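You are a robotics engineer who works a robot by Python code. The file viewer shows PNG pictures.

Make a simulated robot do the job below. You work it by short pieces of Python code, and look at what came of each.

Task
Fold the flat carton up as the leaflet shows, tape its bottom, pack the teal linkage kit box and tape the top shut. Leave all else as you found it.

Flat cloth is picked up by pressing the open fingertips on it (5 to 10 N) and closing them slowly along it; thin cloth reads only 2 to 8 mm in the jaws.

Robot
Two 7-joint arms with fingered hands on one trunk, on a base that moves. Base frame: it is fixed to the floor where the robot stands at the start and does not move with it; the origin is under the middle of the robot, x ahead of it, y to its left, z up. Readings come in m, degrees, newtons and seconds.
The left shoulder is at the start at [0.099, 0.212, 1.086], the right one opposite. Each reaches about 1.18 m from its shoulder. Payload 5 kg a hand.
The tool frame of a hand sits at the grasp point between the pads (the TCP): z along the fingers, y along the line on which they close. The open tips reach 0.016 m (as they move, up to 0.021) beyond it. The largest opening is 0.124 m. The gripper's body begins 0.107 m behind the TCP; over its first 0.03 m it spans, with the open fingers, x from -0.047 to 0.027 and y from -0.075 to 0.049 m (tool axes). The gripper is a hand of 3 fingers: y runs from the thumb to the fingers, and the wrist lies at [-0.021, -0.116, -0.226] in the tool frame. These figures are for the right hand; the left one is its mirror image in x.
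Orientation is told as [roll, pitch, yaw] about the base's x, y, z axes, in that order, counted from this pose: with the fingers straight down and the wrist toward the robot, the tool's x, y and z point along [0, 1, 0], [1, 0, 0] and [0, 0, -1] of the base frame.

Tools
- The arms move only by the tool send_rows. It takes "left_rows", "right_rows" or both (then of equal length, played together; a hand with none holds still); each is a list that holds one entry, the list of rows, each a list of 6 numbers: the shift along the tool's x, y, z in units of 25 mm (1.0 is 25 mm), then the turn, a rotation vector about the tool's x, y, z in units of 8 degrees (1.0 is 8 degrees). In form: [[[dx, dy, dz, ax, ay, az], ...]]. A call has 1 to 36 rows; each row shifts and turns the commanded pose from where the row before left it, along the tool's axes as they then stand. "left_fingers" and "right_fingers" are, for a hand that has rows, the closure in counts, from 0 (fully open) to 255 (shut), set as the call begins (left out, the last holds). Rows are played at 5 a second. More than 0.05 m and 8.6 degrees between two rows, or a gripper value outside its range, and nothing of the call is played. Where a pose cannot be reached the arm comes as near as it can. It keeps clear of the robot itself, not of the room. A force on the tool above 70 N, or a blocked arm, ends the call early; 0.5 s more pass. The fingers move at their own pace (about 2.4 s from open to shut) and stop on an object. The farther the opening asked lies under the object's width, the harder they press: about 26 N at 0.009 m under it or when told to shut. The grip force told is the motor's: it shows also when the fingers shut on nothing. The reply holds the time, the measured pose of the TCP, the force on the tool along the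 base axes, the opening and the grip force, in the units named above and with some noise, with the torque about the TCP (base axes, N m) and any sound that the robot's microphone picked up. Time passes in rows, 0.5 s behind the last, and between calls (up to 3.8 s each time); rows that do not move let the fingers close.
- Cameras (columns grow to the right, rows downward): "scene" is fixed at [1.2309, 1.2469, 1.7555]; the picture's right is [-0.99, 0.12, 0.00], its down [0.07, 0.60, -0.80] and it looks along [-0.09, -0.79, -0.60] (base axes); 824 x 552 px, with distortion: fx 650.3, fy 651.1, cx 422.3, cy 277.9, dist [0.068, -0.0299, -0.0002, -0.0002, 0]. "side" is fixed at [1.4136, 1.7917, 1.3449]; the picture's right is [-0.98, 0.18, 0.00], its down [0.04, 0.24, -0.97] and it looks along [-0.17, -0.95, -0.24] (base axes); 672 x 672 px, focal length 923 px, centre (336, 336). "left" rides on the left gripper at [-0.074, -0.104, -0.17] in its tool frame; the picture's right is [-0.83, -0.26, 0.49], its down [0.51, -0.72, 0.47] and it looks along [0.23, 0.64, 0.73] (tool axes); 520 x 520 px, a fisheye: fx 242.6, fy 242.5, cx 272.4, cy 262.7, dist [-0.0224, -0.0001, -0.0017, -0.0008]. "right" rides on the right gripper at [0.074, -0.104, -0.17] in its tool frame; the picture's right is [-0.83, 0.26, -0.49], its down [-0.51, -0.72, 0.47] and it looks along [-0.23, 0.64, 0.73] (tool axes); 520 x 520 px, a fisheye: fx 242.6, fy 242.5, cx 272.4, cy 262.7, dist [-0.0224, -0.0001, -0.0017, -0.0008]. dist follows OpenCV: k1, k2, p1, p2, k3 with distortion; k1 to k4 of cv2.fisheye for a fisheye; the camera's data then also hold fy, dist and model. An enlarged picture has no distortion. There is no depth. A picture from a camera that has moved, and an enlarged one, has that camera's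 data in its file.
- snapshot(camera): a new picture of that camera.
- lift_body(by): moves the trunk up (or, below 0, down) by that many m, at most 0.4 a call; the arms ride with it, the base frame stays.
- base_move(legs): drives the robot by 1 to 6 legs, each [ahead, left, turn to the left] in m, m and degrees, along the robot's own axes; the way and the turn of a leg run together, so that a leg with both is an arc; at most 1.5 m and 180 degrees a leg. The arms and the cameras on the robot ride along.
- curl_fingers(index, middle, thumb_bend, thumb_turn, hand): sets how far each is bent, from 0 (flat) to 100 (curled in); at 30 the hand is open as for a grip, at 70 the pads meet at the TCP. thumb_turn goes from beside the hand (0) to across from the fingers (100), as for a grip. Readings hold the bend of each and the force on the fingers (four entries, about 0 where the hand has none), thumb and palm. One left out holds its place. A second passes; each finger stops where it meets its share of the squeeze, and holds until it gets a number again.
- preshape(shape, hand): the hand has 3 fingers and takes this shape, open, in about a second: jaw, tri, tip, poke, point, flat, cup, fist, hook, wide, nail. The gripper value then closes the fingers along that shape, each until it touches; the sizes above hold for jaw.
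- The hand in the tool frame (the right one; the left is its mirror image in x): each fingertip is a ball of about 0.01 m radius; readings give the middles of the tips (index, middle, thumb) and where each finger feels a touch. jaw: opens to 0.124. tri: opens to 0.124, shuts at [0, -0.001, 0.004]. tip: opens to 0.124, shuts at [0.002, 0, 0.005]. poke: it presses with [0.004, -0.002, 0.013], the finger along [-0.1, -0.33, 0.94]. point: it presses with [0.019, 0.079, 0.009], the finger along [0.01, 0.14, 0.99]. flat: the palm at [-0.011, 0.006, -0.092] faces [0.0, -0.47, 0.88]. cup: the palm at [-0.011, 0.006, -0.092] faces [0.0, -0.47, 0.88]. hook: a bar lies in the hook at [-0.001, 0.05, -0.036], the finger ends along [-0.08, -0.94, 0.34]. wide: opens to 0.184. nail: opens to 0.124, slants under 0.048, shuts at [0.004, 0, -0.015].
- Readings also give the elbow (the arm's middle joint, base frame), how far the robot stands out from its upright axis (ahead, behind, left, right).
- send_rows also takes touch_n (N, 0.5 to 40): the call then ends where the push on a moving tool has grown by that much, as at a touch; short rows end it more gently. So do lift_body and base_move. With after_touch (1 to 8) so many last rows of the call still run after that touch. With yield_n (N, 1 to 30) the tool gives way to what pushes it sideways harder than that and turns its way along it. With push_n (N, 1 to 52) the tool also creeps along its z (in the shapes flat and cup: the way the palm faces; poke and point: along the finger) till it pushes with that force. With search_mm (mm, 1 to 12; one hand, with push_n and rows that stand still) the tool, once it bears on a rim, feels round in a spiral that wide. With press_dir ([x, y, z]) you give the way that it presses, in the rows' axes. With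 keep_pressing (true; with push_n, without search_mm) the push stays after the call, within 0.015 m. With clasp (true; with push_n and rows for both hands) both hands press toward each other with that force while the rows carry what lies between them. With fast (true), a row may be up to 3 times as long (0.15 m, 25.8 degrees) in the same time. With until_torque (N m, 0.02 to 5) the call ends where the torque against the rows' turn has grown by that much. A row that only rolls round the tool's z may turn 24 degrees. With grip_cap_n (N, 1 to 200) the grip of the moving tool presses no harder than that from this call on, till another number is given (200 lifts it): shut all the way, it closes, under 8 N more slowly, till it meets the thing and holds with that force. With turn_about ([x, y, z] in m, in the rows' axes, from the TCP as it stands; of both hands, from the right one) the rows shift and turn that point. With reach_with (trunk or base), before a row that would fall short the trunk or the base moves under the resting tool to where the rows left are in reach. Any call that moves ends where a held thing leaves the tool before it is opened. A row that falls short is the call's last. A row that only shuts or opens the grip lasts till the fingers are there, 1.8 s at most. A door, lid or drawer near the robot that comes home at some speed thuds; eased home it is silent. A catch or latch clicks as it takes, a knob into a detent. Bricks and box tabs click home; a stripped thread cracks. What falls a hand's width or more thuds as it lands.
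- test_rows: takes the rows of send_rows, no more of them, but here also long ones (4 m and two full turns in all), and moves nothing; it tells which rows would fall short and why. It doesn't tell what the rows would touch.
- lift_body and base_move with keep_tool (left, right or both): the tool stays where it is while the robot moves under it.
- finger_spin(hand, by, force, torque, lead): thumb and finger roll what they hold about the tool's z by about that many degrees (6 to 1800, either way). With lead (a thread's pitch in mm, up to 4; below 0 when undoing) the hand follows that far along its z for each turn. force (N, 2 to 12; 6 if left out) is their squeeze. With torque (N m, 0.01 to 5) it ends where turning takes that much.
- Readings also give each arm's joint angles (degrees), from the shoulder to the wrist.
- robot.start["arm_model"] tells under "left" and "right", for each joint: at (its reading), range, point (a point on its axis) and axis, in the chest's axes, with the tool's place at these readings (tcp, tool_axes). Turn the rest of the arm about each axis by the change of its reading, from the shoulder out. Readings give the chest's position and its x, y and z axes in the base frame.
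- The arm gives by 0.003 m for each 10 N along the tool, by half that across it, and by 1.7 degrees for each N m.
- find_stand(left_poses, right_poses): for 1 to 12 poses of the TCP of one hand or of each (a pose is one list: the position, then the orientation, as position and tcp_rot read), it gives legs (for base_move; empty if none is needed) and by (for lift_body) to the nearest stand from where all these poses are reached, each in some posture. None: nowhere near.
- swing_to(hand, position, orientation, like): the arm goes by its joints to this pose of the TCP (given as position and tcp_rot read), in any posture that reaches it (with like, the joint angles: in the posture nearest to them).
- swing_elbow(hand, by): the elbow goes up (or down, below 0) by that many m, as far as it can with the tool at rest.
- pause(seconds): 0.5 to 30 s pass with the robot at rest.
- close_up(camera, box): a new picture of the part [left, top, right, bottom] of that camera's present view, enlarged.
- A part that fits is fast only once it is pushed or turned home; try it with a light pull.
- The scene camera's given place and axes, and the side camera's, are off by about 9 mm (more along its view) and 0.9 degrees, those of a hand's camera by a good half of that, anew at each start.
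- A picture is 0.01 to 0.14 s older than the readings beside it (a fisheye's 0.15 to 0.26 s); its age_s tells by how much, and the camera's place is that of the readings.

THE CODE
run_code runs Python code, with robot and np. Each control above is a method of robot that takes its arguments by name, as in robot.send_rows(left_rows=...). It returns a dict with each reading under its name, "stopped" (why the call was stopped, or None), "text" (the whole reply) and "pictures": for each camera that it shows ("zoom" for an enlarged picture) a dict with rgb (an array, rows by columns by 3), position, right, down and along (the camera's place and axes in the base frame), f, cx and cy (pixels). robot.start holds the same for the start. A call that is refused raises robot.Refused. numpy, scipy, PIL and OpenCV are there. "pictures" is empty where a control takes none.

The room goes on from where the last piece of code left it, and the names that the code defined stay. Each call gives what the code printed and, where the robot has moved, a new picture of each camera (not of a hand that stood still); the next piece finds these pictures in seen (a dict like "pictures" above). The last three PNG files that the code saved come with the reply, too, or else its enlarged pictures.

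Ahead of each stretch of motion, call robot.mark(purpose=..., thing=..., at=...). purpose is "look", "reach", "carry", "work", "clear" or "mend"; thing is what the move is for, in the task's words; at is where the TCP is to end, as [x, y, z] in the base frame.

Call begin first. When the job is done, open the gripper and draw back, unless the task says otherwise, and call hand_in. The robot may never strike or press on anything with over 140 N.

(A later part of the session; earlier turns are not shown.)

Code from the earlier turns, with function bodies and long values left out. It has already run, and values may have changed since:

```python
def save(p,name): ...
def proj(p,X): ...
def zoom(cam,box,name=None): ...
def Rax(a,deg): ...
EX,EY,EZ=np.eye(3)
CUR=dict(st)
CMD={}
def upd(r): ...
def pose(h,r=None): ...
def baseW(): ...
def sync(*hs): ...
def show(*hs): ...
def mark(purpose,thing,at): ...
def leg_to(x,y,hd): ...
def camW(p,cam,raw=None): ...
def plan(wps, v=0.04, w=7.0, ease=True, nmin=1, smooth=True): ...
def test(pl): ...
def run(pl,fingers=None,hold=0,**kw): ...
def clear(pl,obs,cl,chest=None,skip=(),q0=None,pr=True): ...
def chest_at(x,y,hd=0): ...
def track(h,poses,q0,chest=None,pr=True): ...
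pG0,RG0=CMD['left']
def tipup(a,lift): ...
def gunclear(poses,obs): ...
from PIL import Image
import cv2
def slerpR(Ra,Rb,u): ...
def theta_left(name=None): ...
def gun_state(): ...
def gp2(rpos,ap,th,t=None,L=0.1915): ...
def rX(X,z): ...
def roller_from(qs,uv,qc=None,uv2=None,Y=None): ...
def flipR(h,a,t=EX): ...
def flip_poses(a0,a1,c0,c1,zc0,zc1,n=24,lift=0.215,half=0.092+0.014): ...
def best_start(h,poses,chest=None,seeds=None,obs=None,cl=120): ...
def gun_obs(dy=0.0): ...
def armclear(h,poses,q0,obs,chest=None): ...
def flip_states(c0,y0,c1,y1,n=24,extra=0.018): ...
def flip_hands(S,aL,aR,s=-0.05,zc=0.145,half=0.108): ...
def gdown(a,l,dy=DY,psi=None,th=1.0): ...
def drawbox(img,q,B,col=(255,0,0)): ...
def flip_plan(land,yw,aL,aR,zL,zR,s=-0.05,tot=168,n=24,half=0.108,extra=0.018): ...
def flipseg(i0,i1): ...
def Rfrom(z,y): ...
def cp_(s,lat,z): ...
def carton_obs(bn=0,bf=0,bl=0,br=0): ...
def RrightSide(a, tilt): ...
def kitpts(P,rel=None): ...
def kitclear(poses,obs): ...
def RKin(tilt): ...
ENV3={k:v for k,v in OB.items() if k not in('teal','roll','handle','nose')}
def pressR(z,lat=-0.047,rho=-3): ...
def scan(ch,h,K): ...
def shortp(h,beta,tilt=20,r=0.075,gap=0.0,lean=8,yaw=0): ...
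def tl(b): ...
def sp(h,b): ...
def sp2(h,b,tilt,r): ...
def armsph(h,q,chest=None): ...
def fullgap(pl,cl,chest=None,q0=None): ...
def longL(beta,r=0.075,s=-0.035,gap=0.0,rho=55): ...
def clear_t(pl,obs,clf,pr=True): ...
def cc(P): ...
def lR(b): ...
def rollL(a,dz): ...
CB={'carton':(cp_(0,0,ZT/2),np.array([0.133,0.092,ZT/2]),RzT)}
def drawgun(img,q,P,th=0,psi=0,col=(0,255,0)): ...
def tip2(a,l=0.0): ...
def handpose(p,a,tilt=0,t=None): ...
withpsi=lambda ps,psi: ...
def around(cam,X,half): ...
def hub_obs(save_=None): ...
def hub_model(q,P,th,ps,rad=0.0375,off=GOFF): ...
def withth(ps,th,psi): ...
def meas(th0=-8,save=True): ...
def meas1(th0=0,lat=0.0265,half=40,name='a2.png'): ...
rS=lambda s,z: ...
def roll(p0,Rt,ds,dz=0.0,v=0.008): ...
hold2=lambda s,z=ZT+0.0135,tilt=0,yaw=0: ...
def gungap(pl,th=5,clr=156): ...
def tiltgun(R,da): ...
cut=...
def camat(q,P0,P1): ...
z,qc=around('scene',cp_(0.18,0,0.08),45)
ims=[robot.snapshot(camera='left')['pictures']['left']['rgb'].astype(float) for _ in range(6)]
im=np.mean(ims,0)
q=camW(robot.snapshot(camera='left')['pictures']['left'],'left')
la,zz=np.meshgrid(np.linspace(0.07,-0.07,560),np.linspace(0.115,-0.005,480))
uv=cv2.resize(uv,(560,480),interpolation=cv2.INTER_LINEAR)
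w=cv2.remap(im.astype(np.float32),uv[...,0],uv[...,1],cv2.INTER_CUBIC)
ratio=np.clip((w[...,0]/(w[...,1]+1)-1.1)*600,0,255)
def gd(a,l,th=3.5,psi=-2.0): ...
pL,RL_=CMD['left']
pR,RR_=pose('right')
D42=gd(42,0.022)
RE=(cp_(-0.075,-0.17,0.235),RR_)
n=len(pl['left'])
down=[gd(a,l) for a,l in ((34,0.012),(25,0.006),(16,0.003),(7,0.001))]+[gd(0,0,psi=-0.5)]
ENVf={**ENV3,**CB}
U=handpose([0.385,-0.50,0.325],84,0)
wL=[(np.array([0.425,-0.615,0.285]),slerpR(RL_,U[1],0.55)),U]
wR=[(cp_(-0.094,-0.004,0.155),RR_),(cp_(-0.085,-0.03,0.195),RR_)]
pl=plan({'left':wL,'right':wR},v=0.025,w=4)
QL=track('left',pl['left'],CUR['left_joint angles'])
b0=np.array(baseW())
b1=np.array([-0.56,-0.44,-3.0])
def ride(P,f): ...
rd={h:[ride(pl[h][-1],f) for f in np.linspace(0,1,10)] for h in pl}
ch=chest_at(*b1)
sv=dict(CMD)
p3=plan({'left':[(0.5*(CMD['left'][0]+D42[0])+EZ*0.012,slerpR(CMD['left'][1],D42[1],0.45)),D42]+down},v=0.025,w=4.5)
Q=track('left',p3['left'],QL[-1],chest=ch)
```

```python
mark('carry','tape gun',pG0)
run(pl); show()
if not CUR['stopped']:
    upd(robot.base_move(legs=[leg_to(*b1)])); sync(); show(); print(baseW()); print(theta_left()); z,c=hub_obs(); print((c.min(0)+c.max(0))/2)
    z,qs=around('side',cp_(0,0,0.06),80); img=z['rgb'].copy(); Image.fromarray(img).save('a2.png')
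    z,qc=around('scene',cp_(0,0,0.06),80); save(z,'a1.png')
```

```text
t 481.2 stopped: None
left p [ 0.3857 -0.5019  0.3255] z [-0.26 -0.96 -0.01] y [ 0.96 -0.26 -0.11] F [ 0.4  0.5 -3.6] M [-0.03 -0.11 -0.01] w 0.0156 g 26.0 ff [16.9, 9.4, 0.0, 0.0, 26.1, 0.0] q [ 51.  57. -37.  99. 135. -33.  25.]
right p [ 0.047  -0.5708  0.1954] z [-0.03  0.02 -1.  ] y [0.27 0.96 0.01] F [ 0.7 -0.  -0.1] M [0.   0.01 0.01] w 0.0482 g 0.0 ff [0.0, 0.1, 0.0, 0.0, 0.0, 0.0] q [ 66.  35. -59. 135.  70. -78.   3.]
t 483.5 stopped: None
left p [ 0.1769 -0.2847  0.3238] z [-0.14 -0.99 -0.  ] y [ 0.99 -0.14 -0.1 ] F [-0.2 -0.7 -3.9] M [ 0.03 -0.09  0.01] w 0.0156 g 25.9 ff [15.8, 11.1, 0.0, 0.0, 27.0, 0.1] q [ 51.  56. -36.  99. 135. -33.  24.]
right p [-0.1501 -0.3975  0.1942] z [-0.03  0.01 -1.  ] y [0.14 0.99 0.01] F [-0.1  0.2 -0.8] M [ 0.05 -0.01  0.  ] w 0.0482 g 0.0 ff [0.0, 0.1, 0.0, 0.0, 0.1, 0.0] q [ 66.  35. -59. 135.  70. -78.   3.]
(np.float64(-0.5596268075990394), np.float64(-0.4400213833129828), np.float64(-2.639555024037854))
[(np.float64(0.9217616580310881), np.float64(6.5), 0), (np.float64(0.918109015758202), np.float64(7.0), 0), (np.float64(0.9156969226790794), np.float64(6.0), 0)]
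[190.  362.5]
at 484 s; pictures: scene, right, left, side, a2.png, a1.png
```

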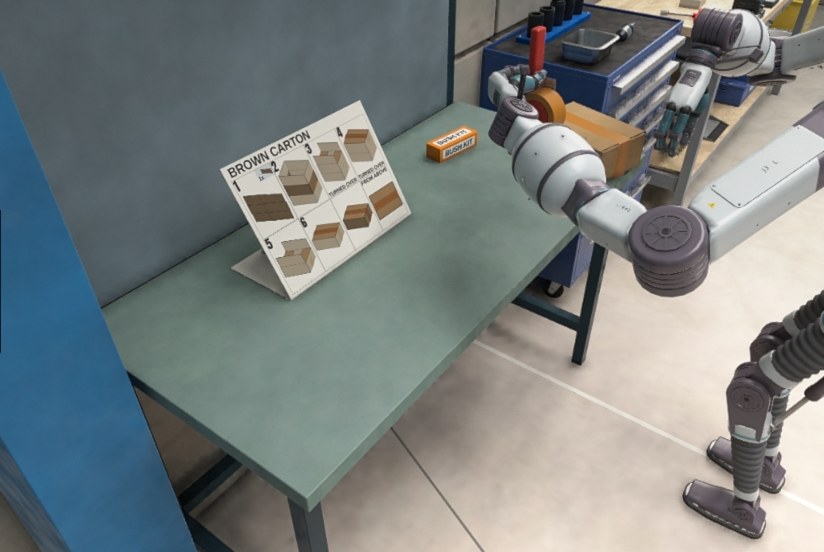

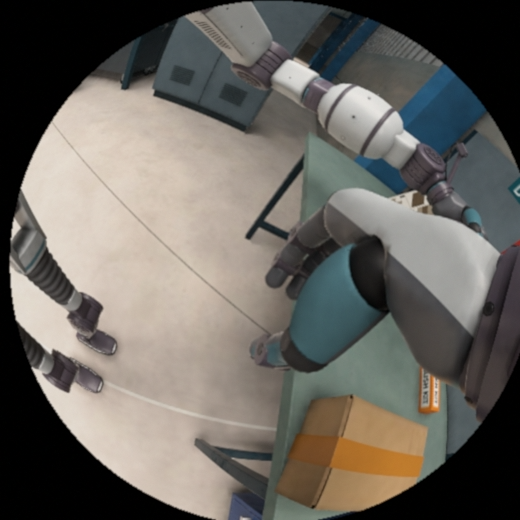

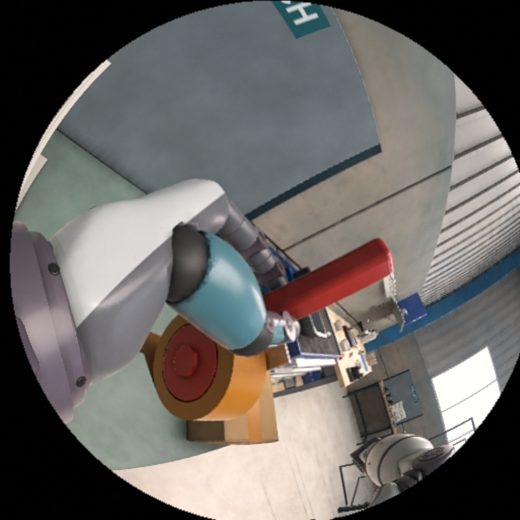

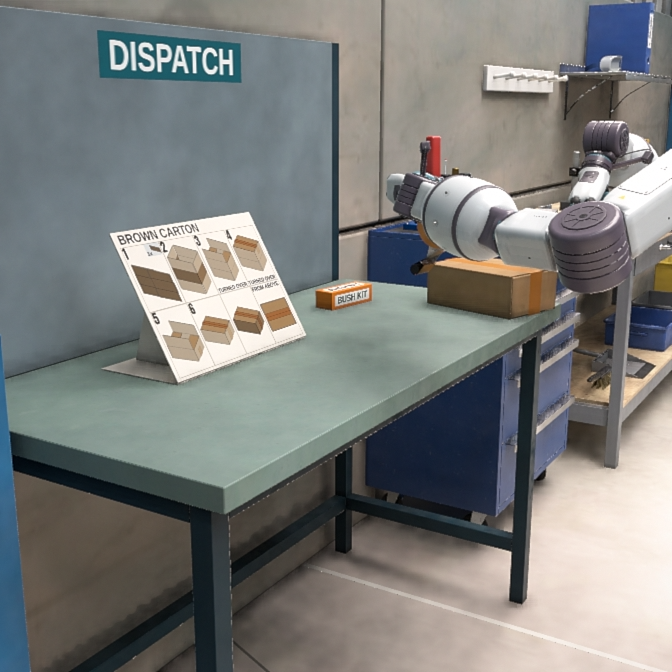

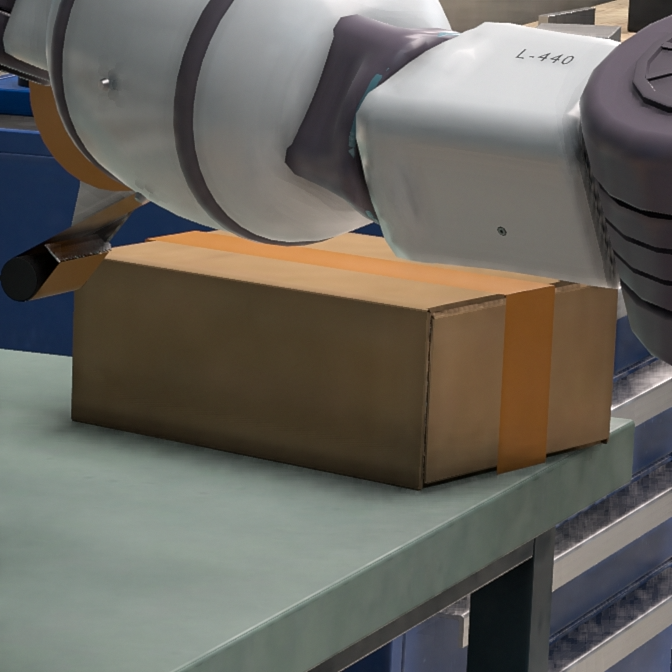

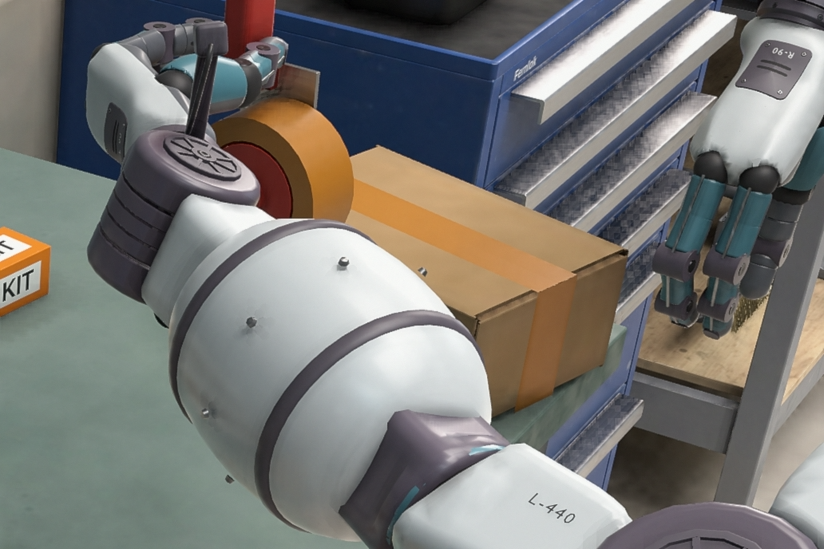

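```python
D42=gd(42,0.018,th=3.0)
down=[gd(a,l,th=3.0) for a,l in ((34,0.008),(25,0.003),(16,0.001),(7,0.0))]+[gd(0,0.0,th=3.0,psi=-0.5)]
p3=plan({'left':[(0.5*(CMD['left'][0]+D42[0])+EZ*0.012,slerpR(CMD['left'][1],D42[1],0.45)),D42]+down},v=0.022,w=4.2); n=len(p3['left']); print(n)
track('left',p3['left'],CUR['left_joint angles']); print(fullgap({'left':p3['left'],'right':[CMD['right']]*n},{'left':230,'right':156}))
gunclear([(p,R@Rax(EZ,3)@Rax(EY,-2)) for p,R in p3['left']],ENVf); clear(p3,ENVf,{'left':230})
if test(p3):
    mark('carry','tape gun',pG0)
    run(p3,hold=2); show('left')
    G_=(pG0,RG0)
    z=zoom('scene',[400,130,580,290]); q=camW(z,'scene'); Image.fromarray(drawgun(z['rgb'].copy(),q,G_)).save('a1.png')
    z=zoom('side',[310,250,460,400]); q=camW(z,'side'); Image.fromarray(drawgun(z['rgb'].copy(),q,G_)).save('a2.png')
```

```text
24
left end [ 65.  54. -66. 106.  32. -69.  66.] max step 8 min|q6| 33 max err 0.000 margins [105.  74.  81.  36.  30.  46. 106.]
(0.156, 23, 44, 16)
gun [((-0.005, 23, 2), 'table'), ((0.147, 23, 2), 'leaf'), ((0.152, 22, 2), 'leafbase'), ((0.155, 23, 32), 'carton')]
left [((0.017, 23, 11), 'table'), ((0.162, 23, 40), 'carton'), ((0.188, 23, 16), 'leaf'), ((0.191, 23, 16), 'leafbase'), ((0.234, 23, 4), 'bush')] margin (30, 0.0, 0) maxerr 0.0 [ 63.  53. -64. 106.  31. -70.  64.]
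24 rows: every row is in reach
t 488.8 stopped: None
left p [ 0.1726 -0.2045  0.0335] z [-0.    0.01 -1.  ] y [ 0.99  0.13 -0.  ] F [-0.   0.9 -1.7] M [ 0.09 -0.11 -0.07] w 0.0151 g 25.4 ff [14.7, 10.1, 0.0, 0.0, 24.5, 0.1] q [ 66.  54. -68. 106.  32. -69.  66.]
at 489 s; pictures: scene, left, side, a1.png, a2.png
```

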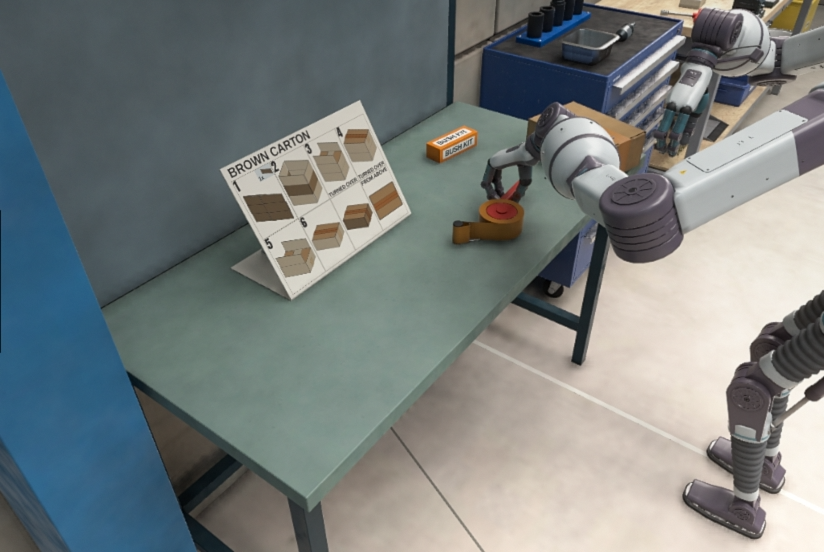

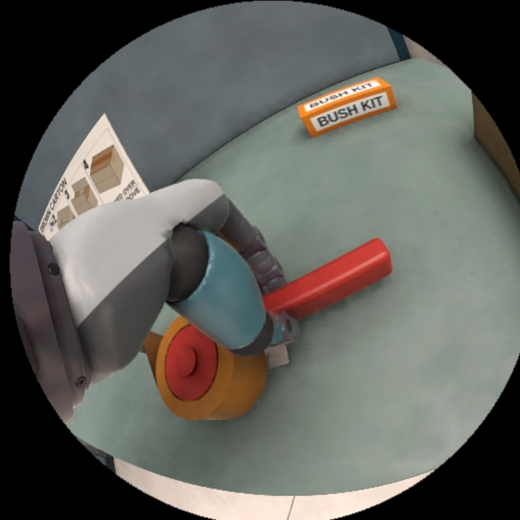

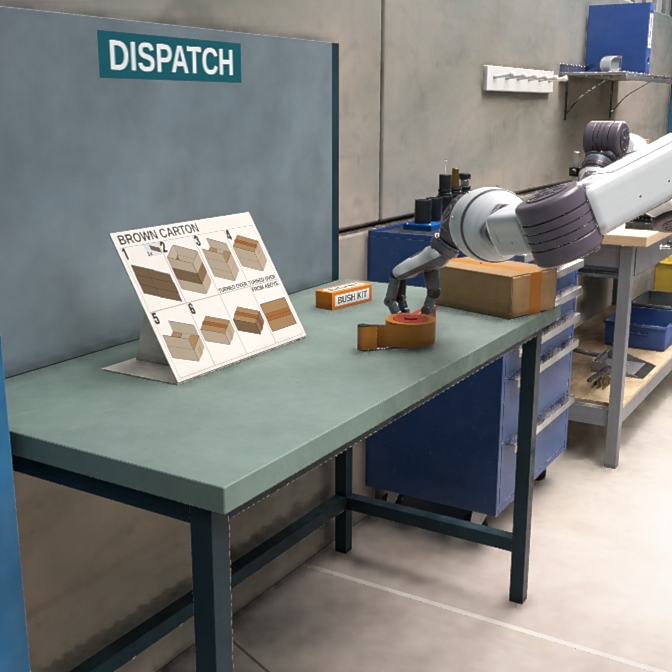

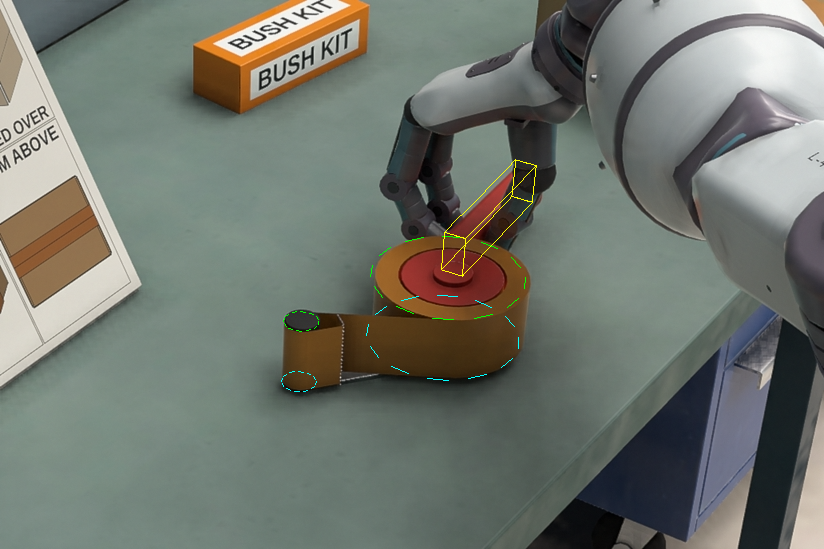

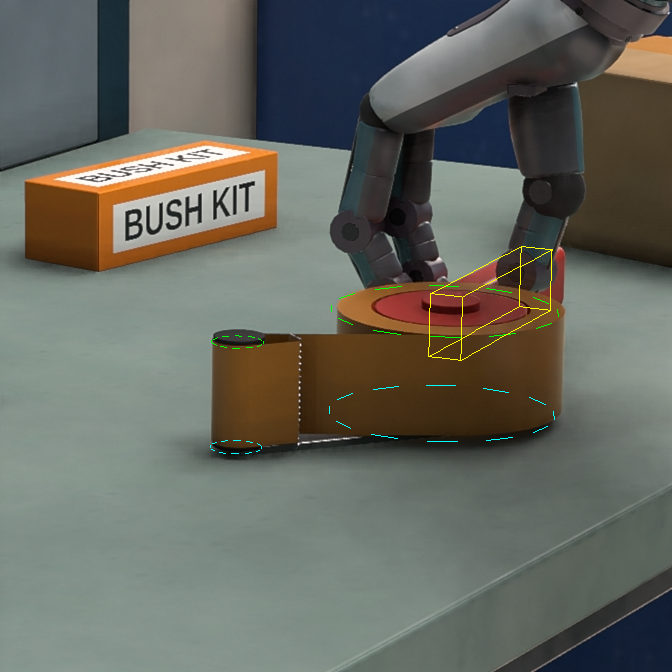

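```python
p0,R0_=CMD['left']; Pl=(p0-EZ*0.002,R0_)
mark('clear','tape gun',[0.0,-0.15,0.24])
run({'left':[Pl,Pl]}); show('left')
run({'left':[Pl]*2},fingers={'left':175}); show('left')
if CUR['left_grip_width']>0.04:
    run(plan({'left':[(p0+EZ*0.065,R0_)]},v=0.022)); 
    pR,RR_=CMD['right']
    pl=plan({'left':[(p0+np.array([-0.05,0.02,0.15]),R0_),(np.array([0.0,-0.13,0.22]),R0_)],'right':[(pR+np.array([0,-0.03,0.0]),RR_),(pR+np.array([0.0,-0.10,0.02]),RR_)]},v=0.022)
    print(fullgap(pl,{'left':0,'right':0})); clear(pl,ENVf,{'left':0,'right':0})
    if test(pl): run(pl,fingers={'left':60,'right':0})
    show()
    z=zoom('scene',[400,80,680,290]); q=camW(z,'scene'); save(z,'a1.png')
    z=zoom('side',[300,170,580,400]); q=camW(z,'side'); save(z,'a2.png')
```

```text
t 489.4 stopped: None
left p [ 0.172  -0.2039  0.0323] z [-0.    0.01 -1.  ] y [ 0.99  0.13 -0.  ] F [ 0.6 -0.7 -1.1] M [ 0.1  -0.06 -0.06] w 0.0151 g 26.3 ff [14.5, 10.2, 0.0, 0.0, 24.4, 0.0] q [ 66.  54. -68. 106.  32. -69.  66.]
t 491.4 stopped: None
left p [ 0.1722 -0.2037  0.0321] z [ 0.    0.01 -1.  ] y [0.99 0.13 0.01] F [ 0.4 -0.3  0.5] M [-0.04  0.   -0.01] w 0.0575 g 0.1 ff [0.1, 0.1, 0.1, 0.0, 0.0, 0.0] q [ 66.  54. -68. 106.  32. -69.  66.]
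(0.158, 0, 44, 16)
left [((0.092, 0, 11), 'table'), ((0.187, 0, 23), 'leaf'), ((0.191, 0, 23), 'leafbase'), ((0.209, 0, 40), 'carton'), ((0.231, 0, 8), 'bush')] margin (8, 0.0, 12) maxerr 0.0 [ 72.  80. -61. 136.  49. -77.  69.]
right [((0.175, 12, 33), 'carton'), ((0.217, 5, 23), 'table'), ((0.322, 0, 45), 'cab'), ((0.565, 11, 23), 'bush'), ((0.576, 0, 23), 'leaf')] margin (6, 0.0, 10) maxerr 0.0 [ 67.  50. -55. 138.  81. -73.  -6.]
13 rows: every row is in reach
t 496.1 stopped: None
left p [-0.0002 -0.1298  0.2196] z [ 0.    0.01 -1.  ] y [0.99 0.13 0.  ] F [-0.7  0.2 -0.3] M [-0.01 -0.02 -0.01] w 0.141 g 0.1 ff [0.0, 0.0, 0.0, 0.1, 0.1, 0.0] q [ 69.  80. -58. 136.  49. -77.  68.]
right p [-0.1523 -0.4969  0.2141] z [-0.03  0.01 -1.  ] y [0.15 0.99 0.01] F [-0.2  0.5 -0.1] M [ 0.    0.01 -0.02] w 0.1175 g 0.0 ff [0.0, 0.0, 0.1, 0.0, 0.0, 0.0] q [ 64.  48. -52. 138.  81. -75.  -6.]
at 497 s; pictures: scene, right, left, side, a1.png, a2.png
```

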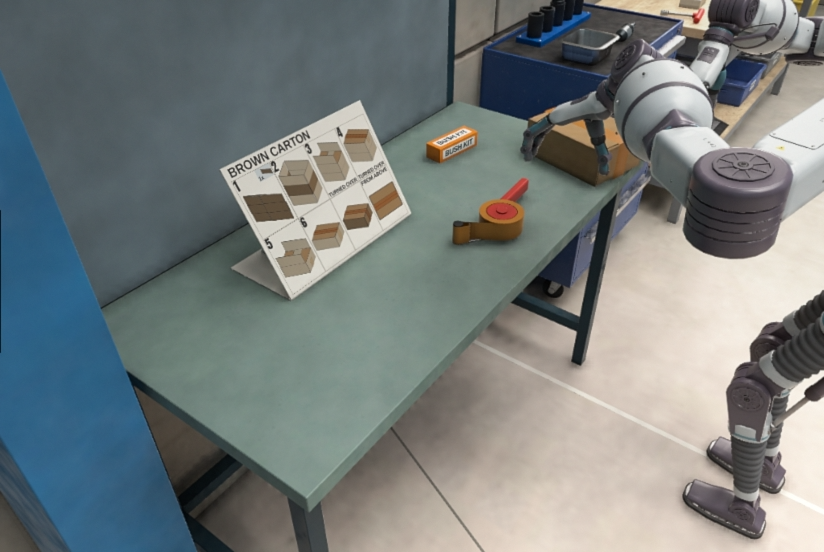

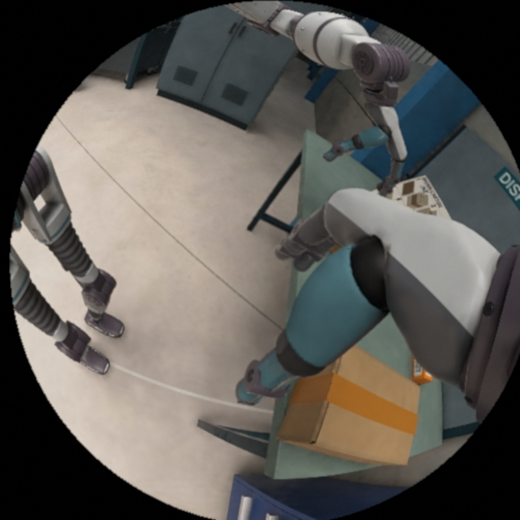

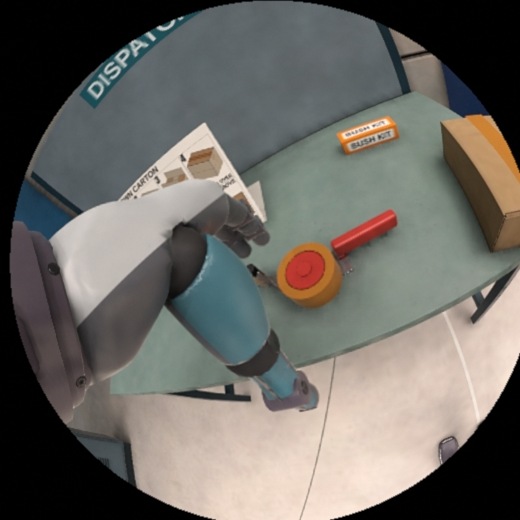

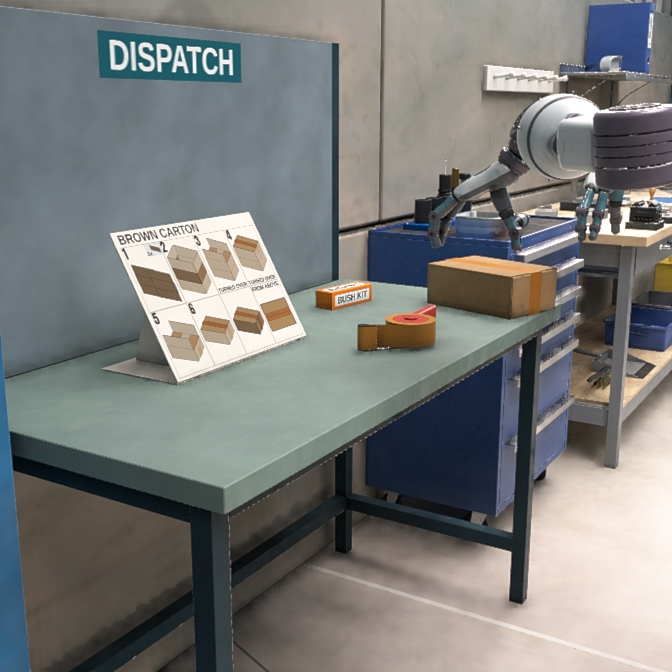

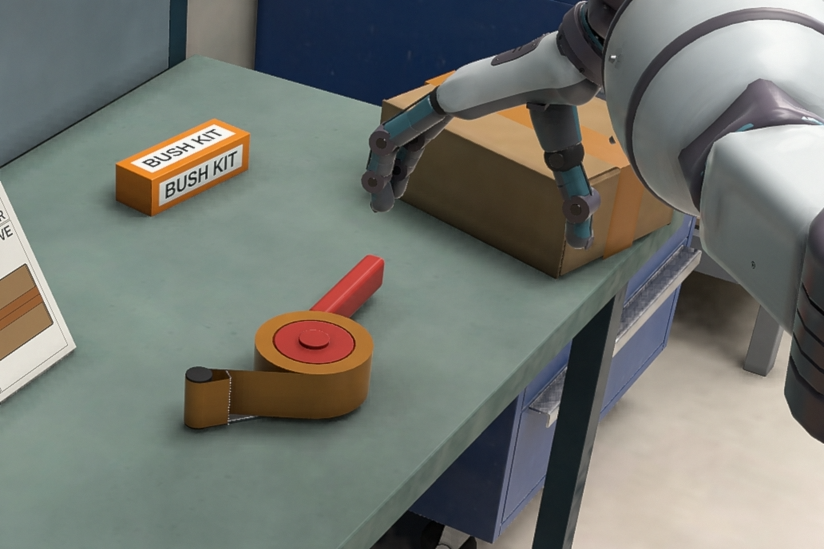

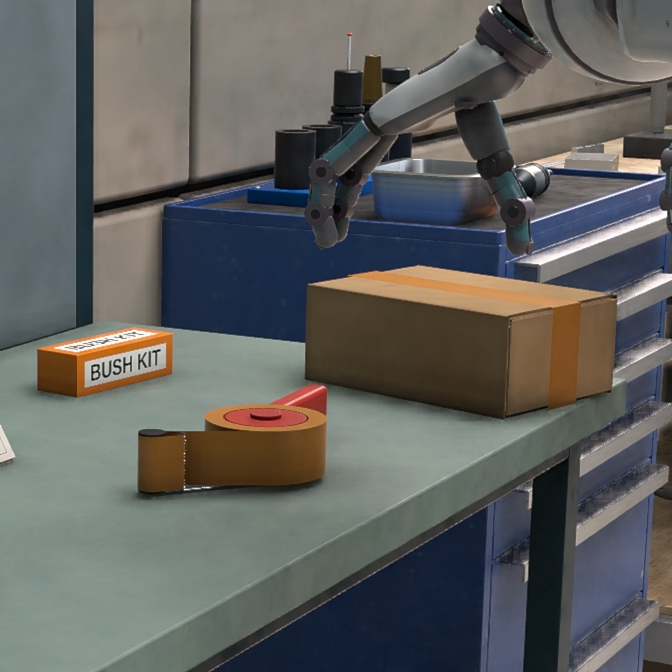

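```python
s0=robot.start['pictures']; 
a=s0['scene']['rgb']; b=robot.snapshot(camera='scene')['pictures']['scene']['rgb']
Image.fromarray(np.vstack([a[0:320,200:720],b[0:320,200:720]])).resize((780,960),Image.LANCZOS).save('a1.png')
a=s0['side']['rgb']; b=robot.snapshot(camera='side')['pictures']['side']['rgb']
Image.fromarray(np.vstack([a[160:400,90:620],b[160:400,90:620]])).resize((1060,960),Image.LANCZOS).save('a2.png')
save(zoom('scene',[215,95,420,305]),'a3.png')
```

```text
at 500 s; pictures: a1.png, a2.png, a3.png
```

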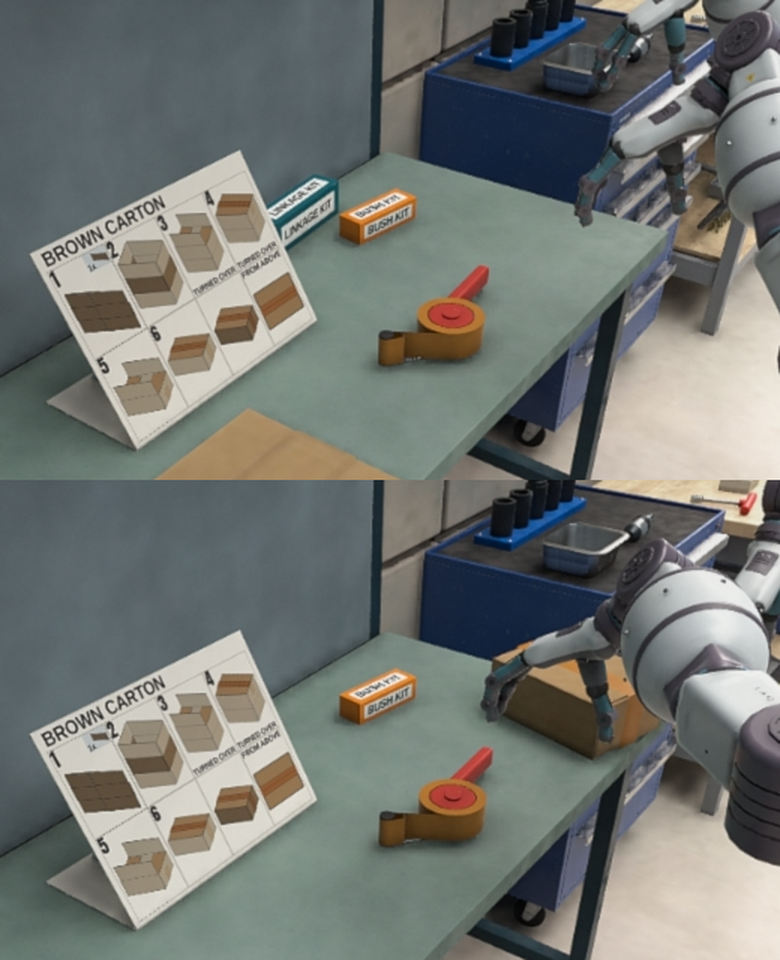

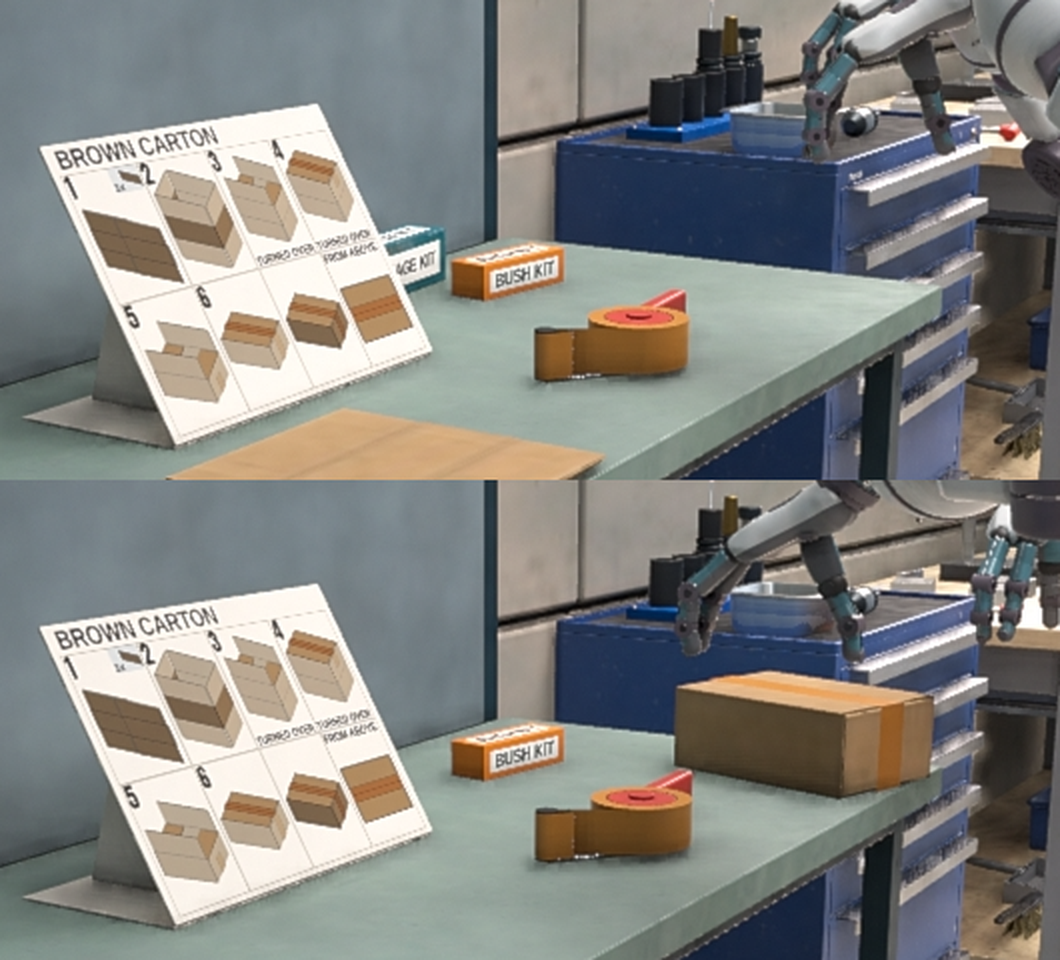

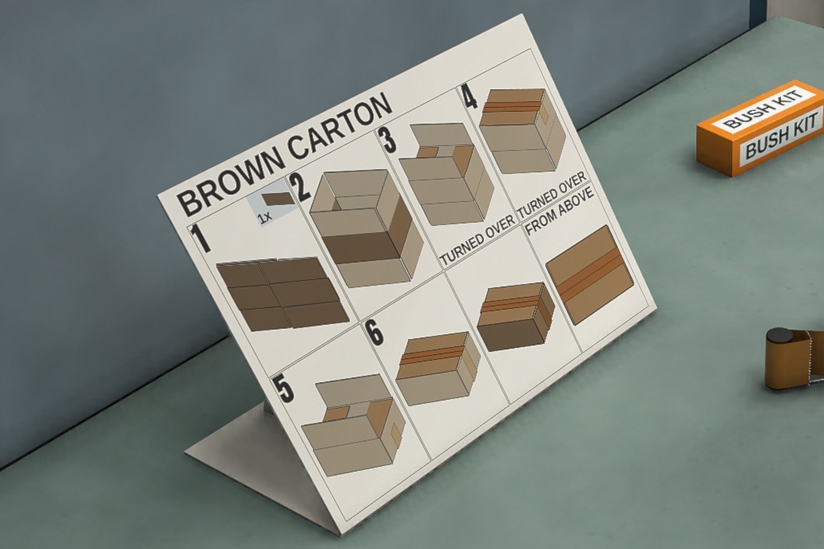

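Request:
hand_in()

```text
Handed in.
```

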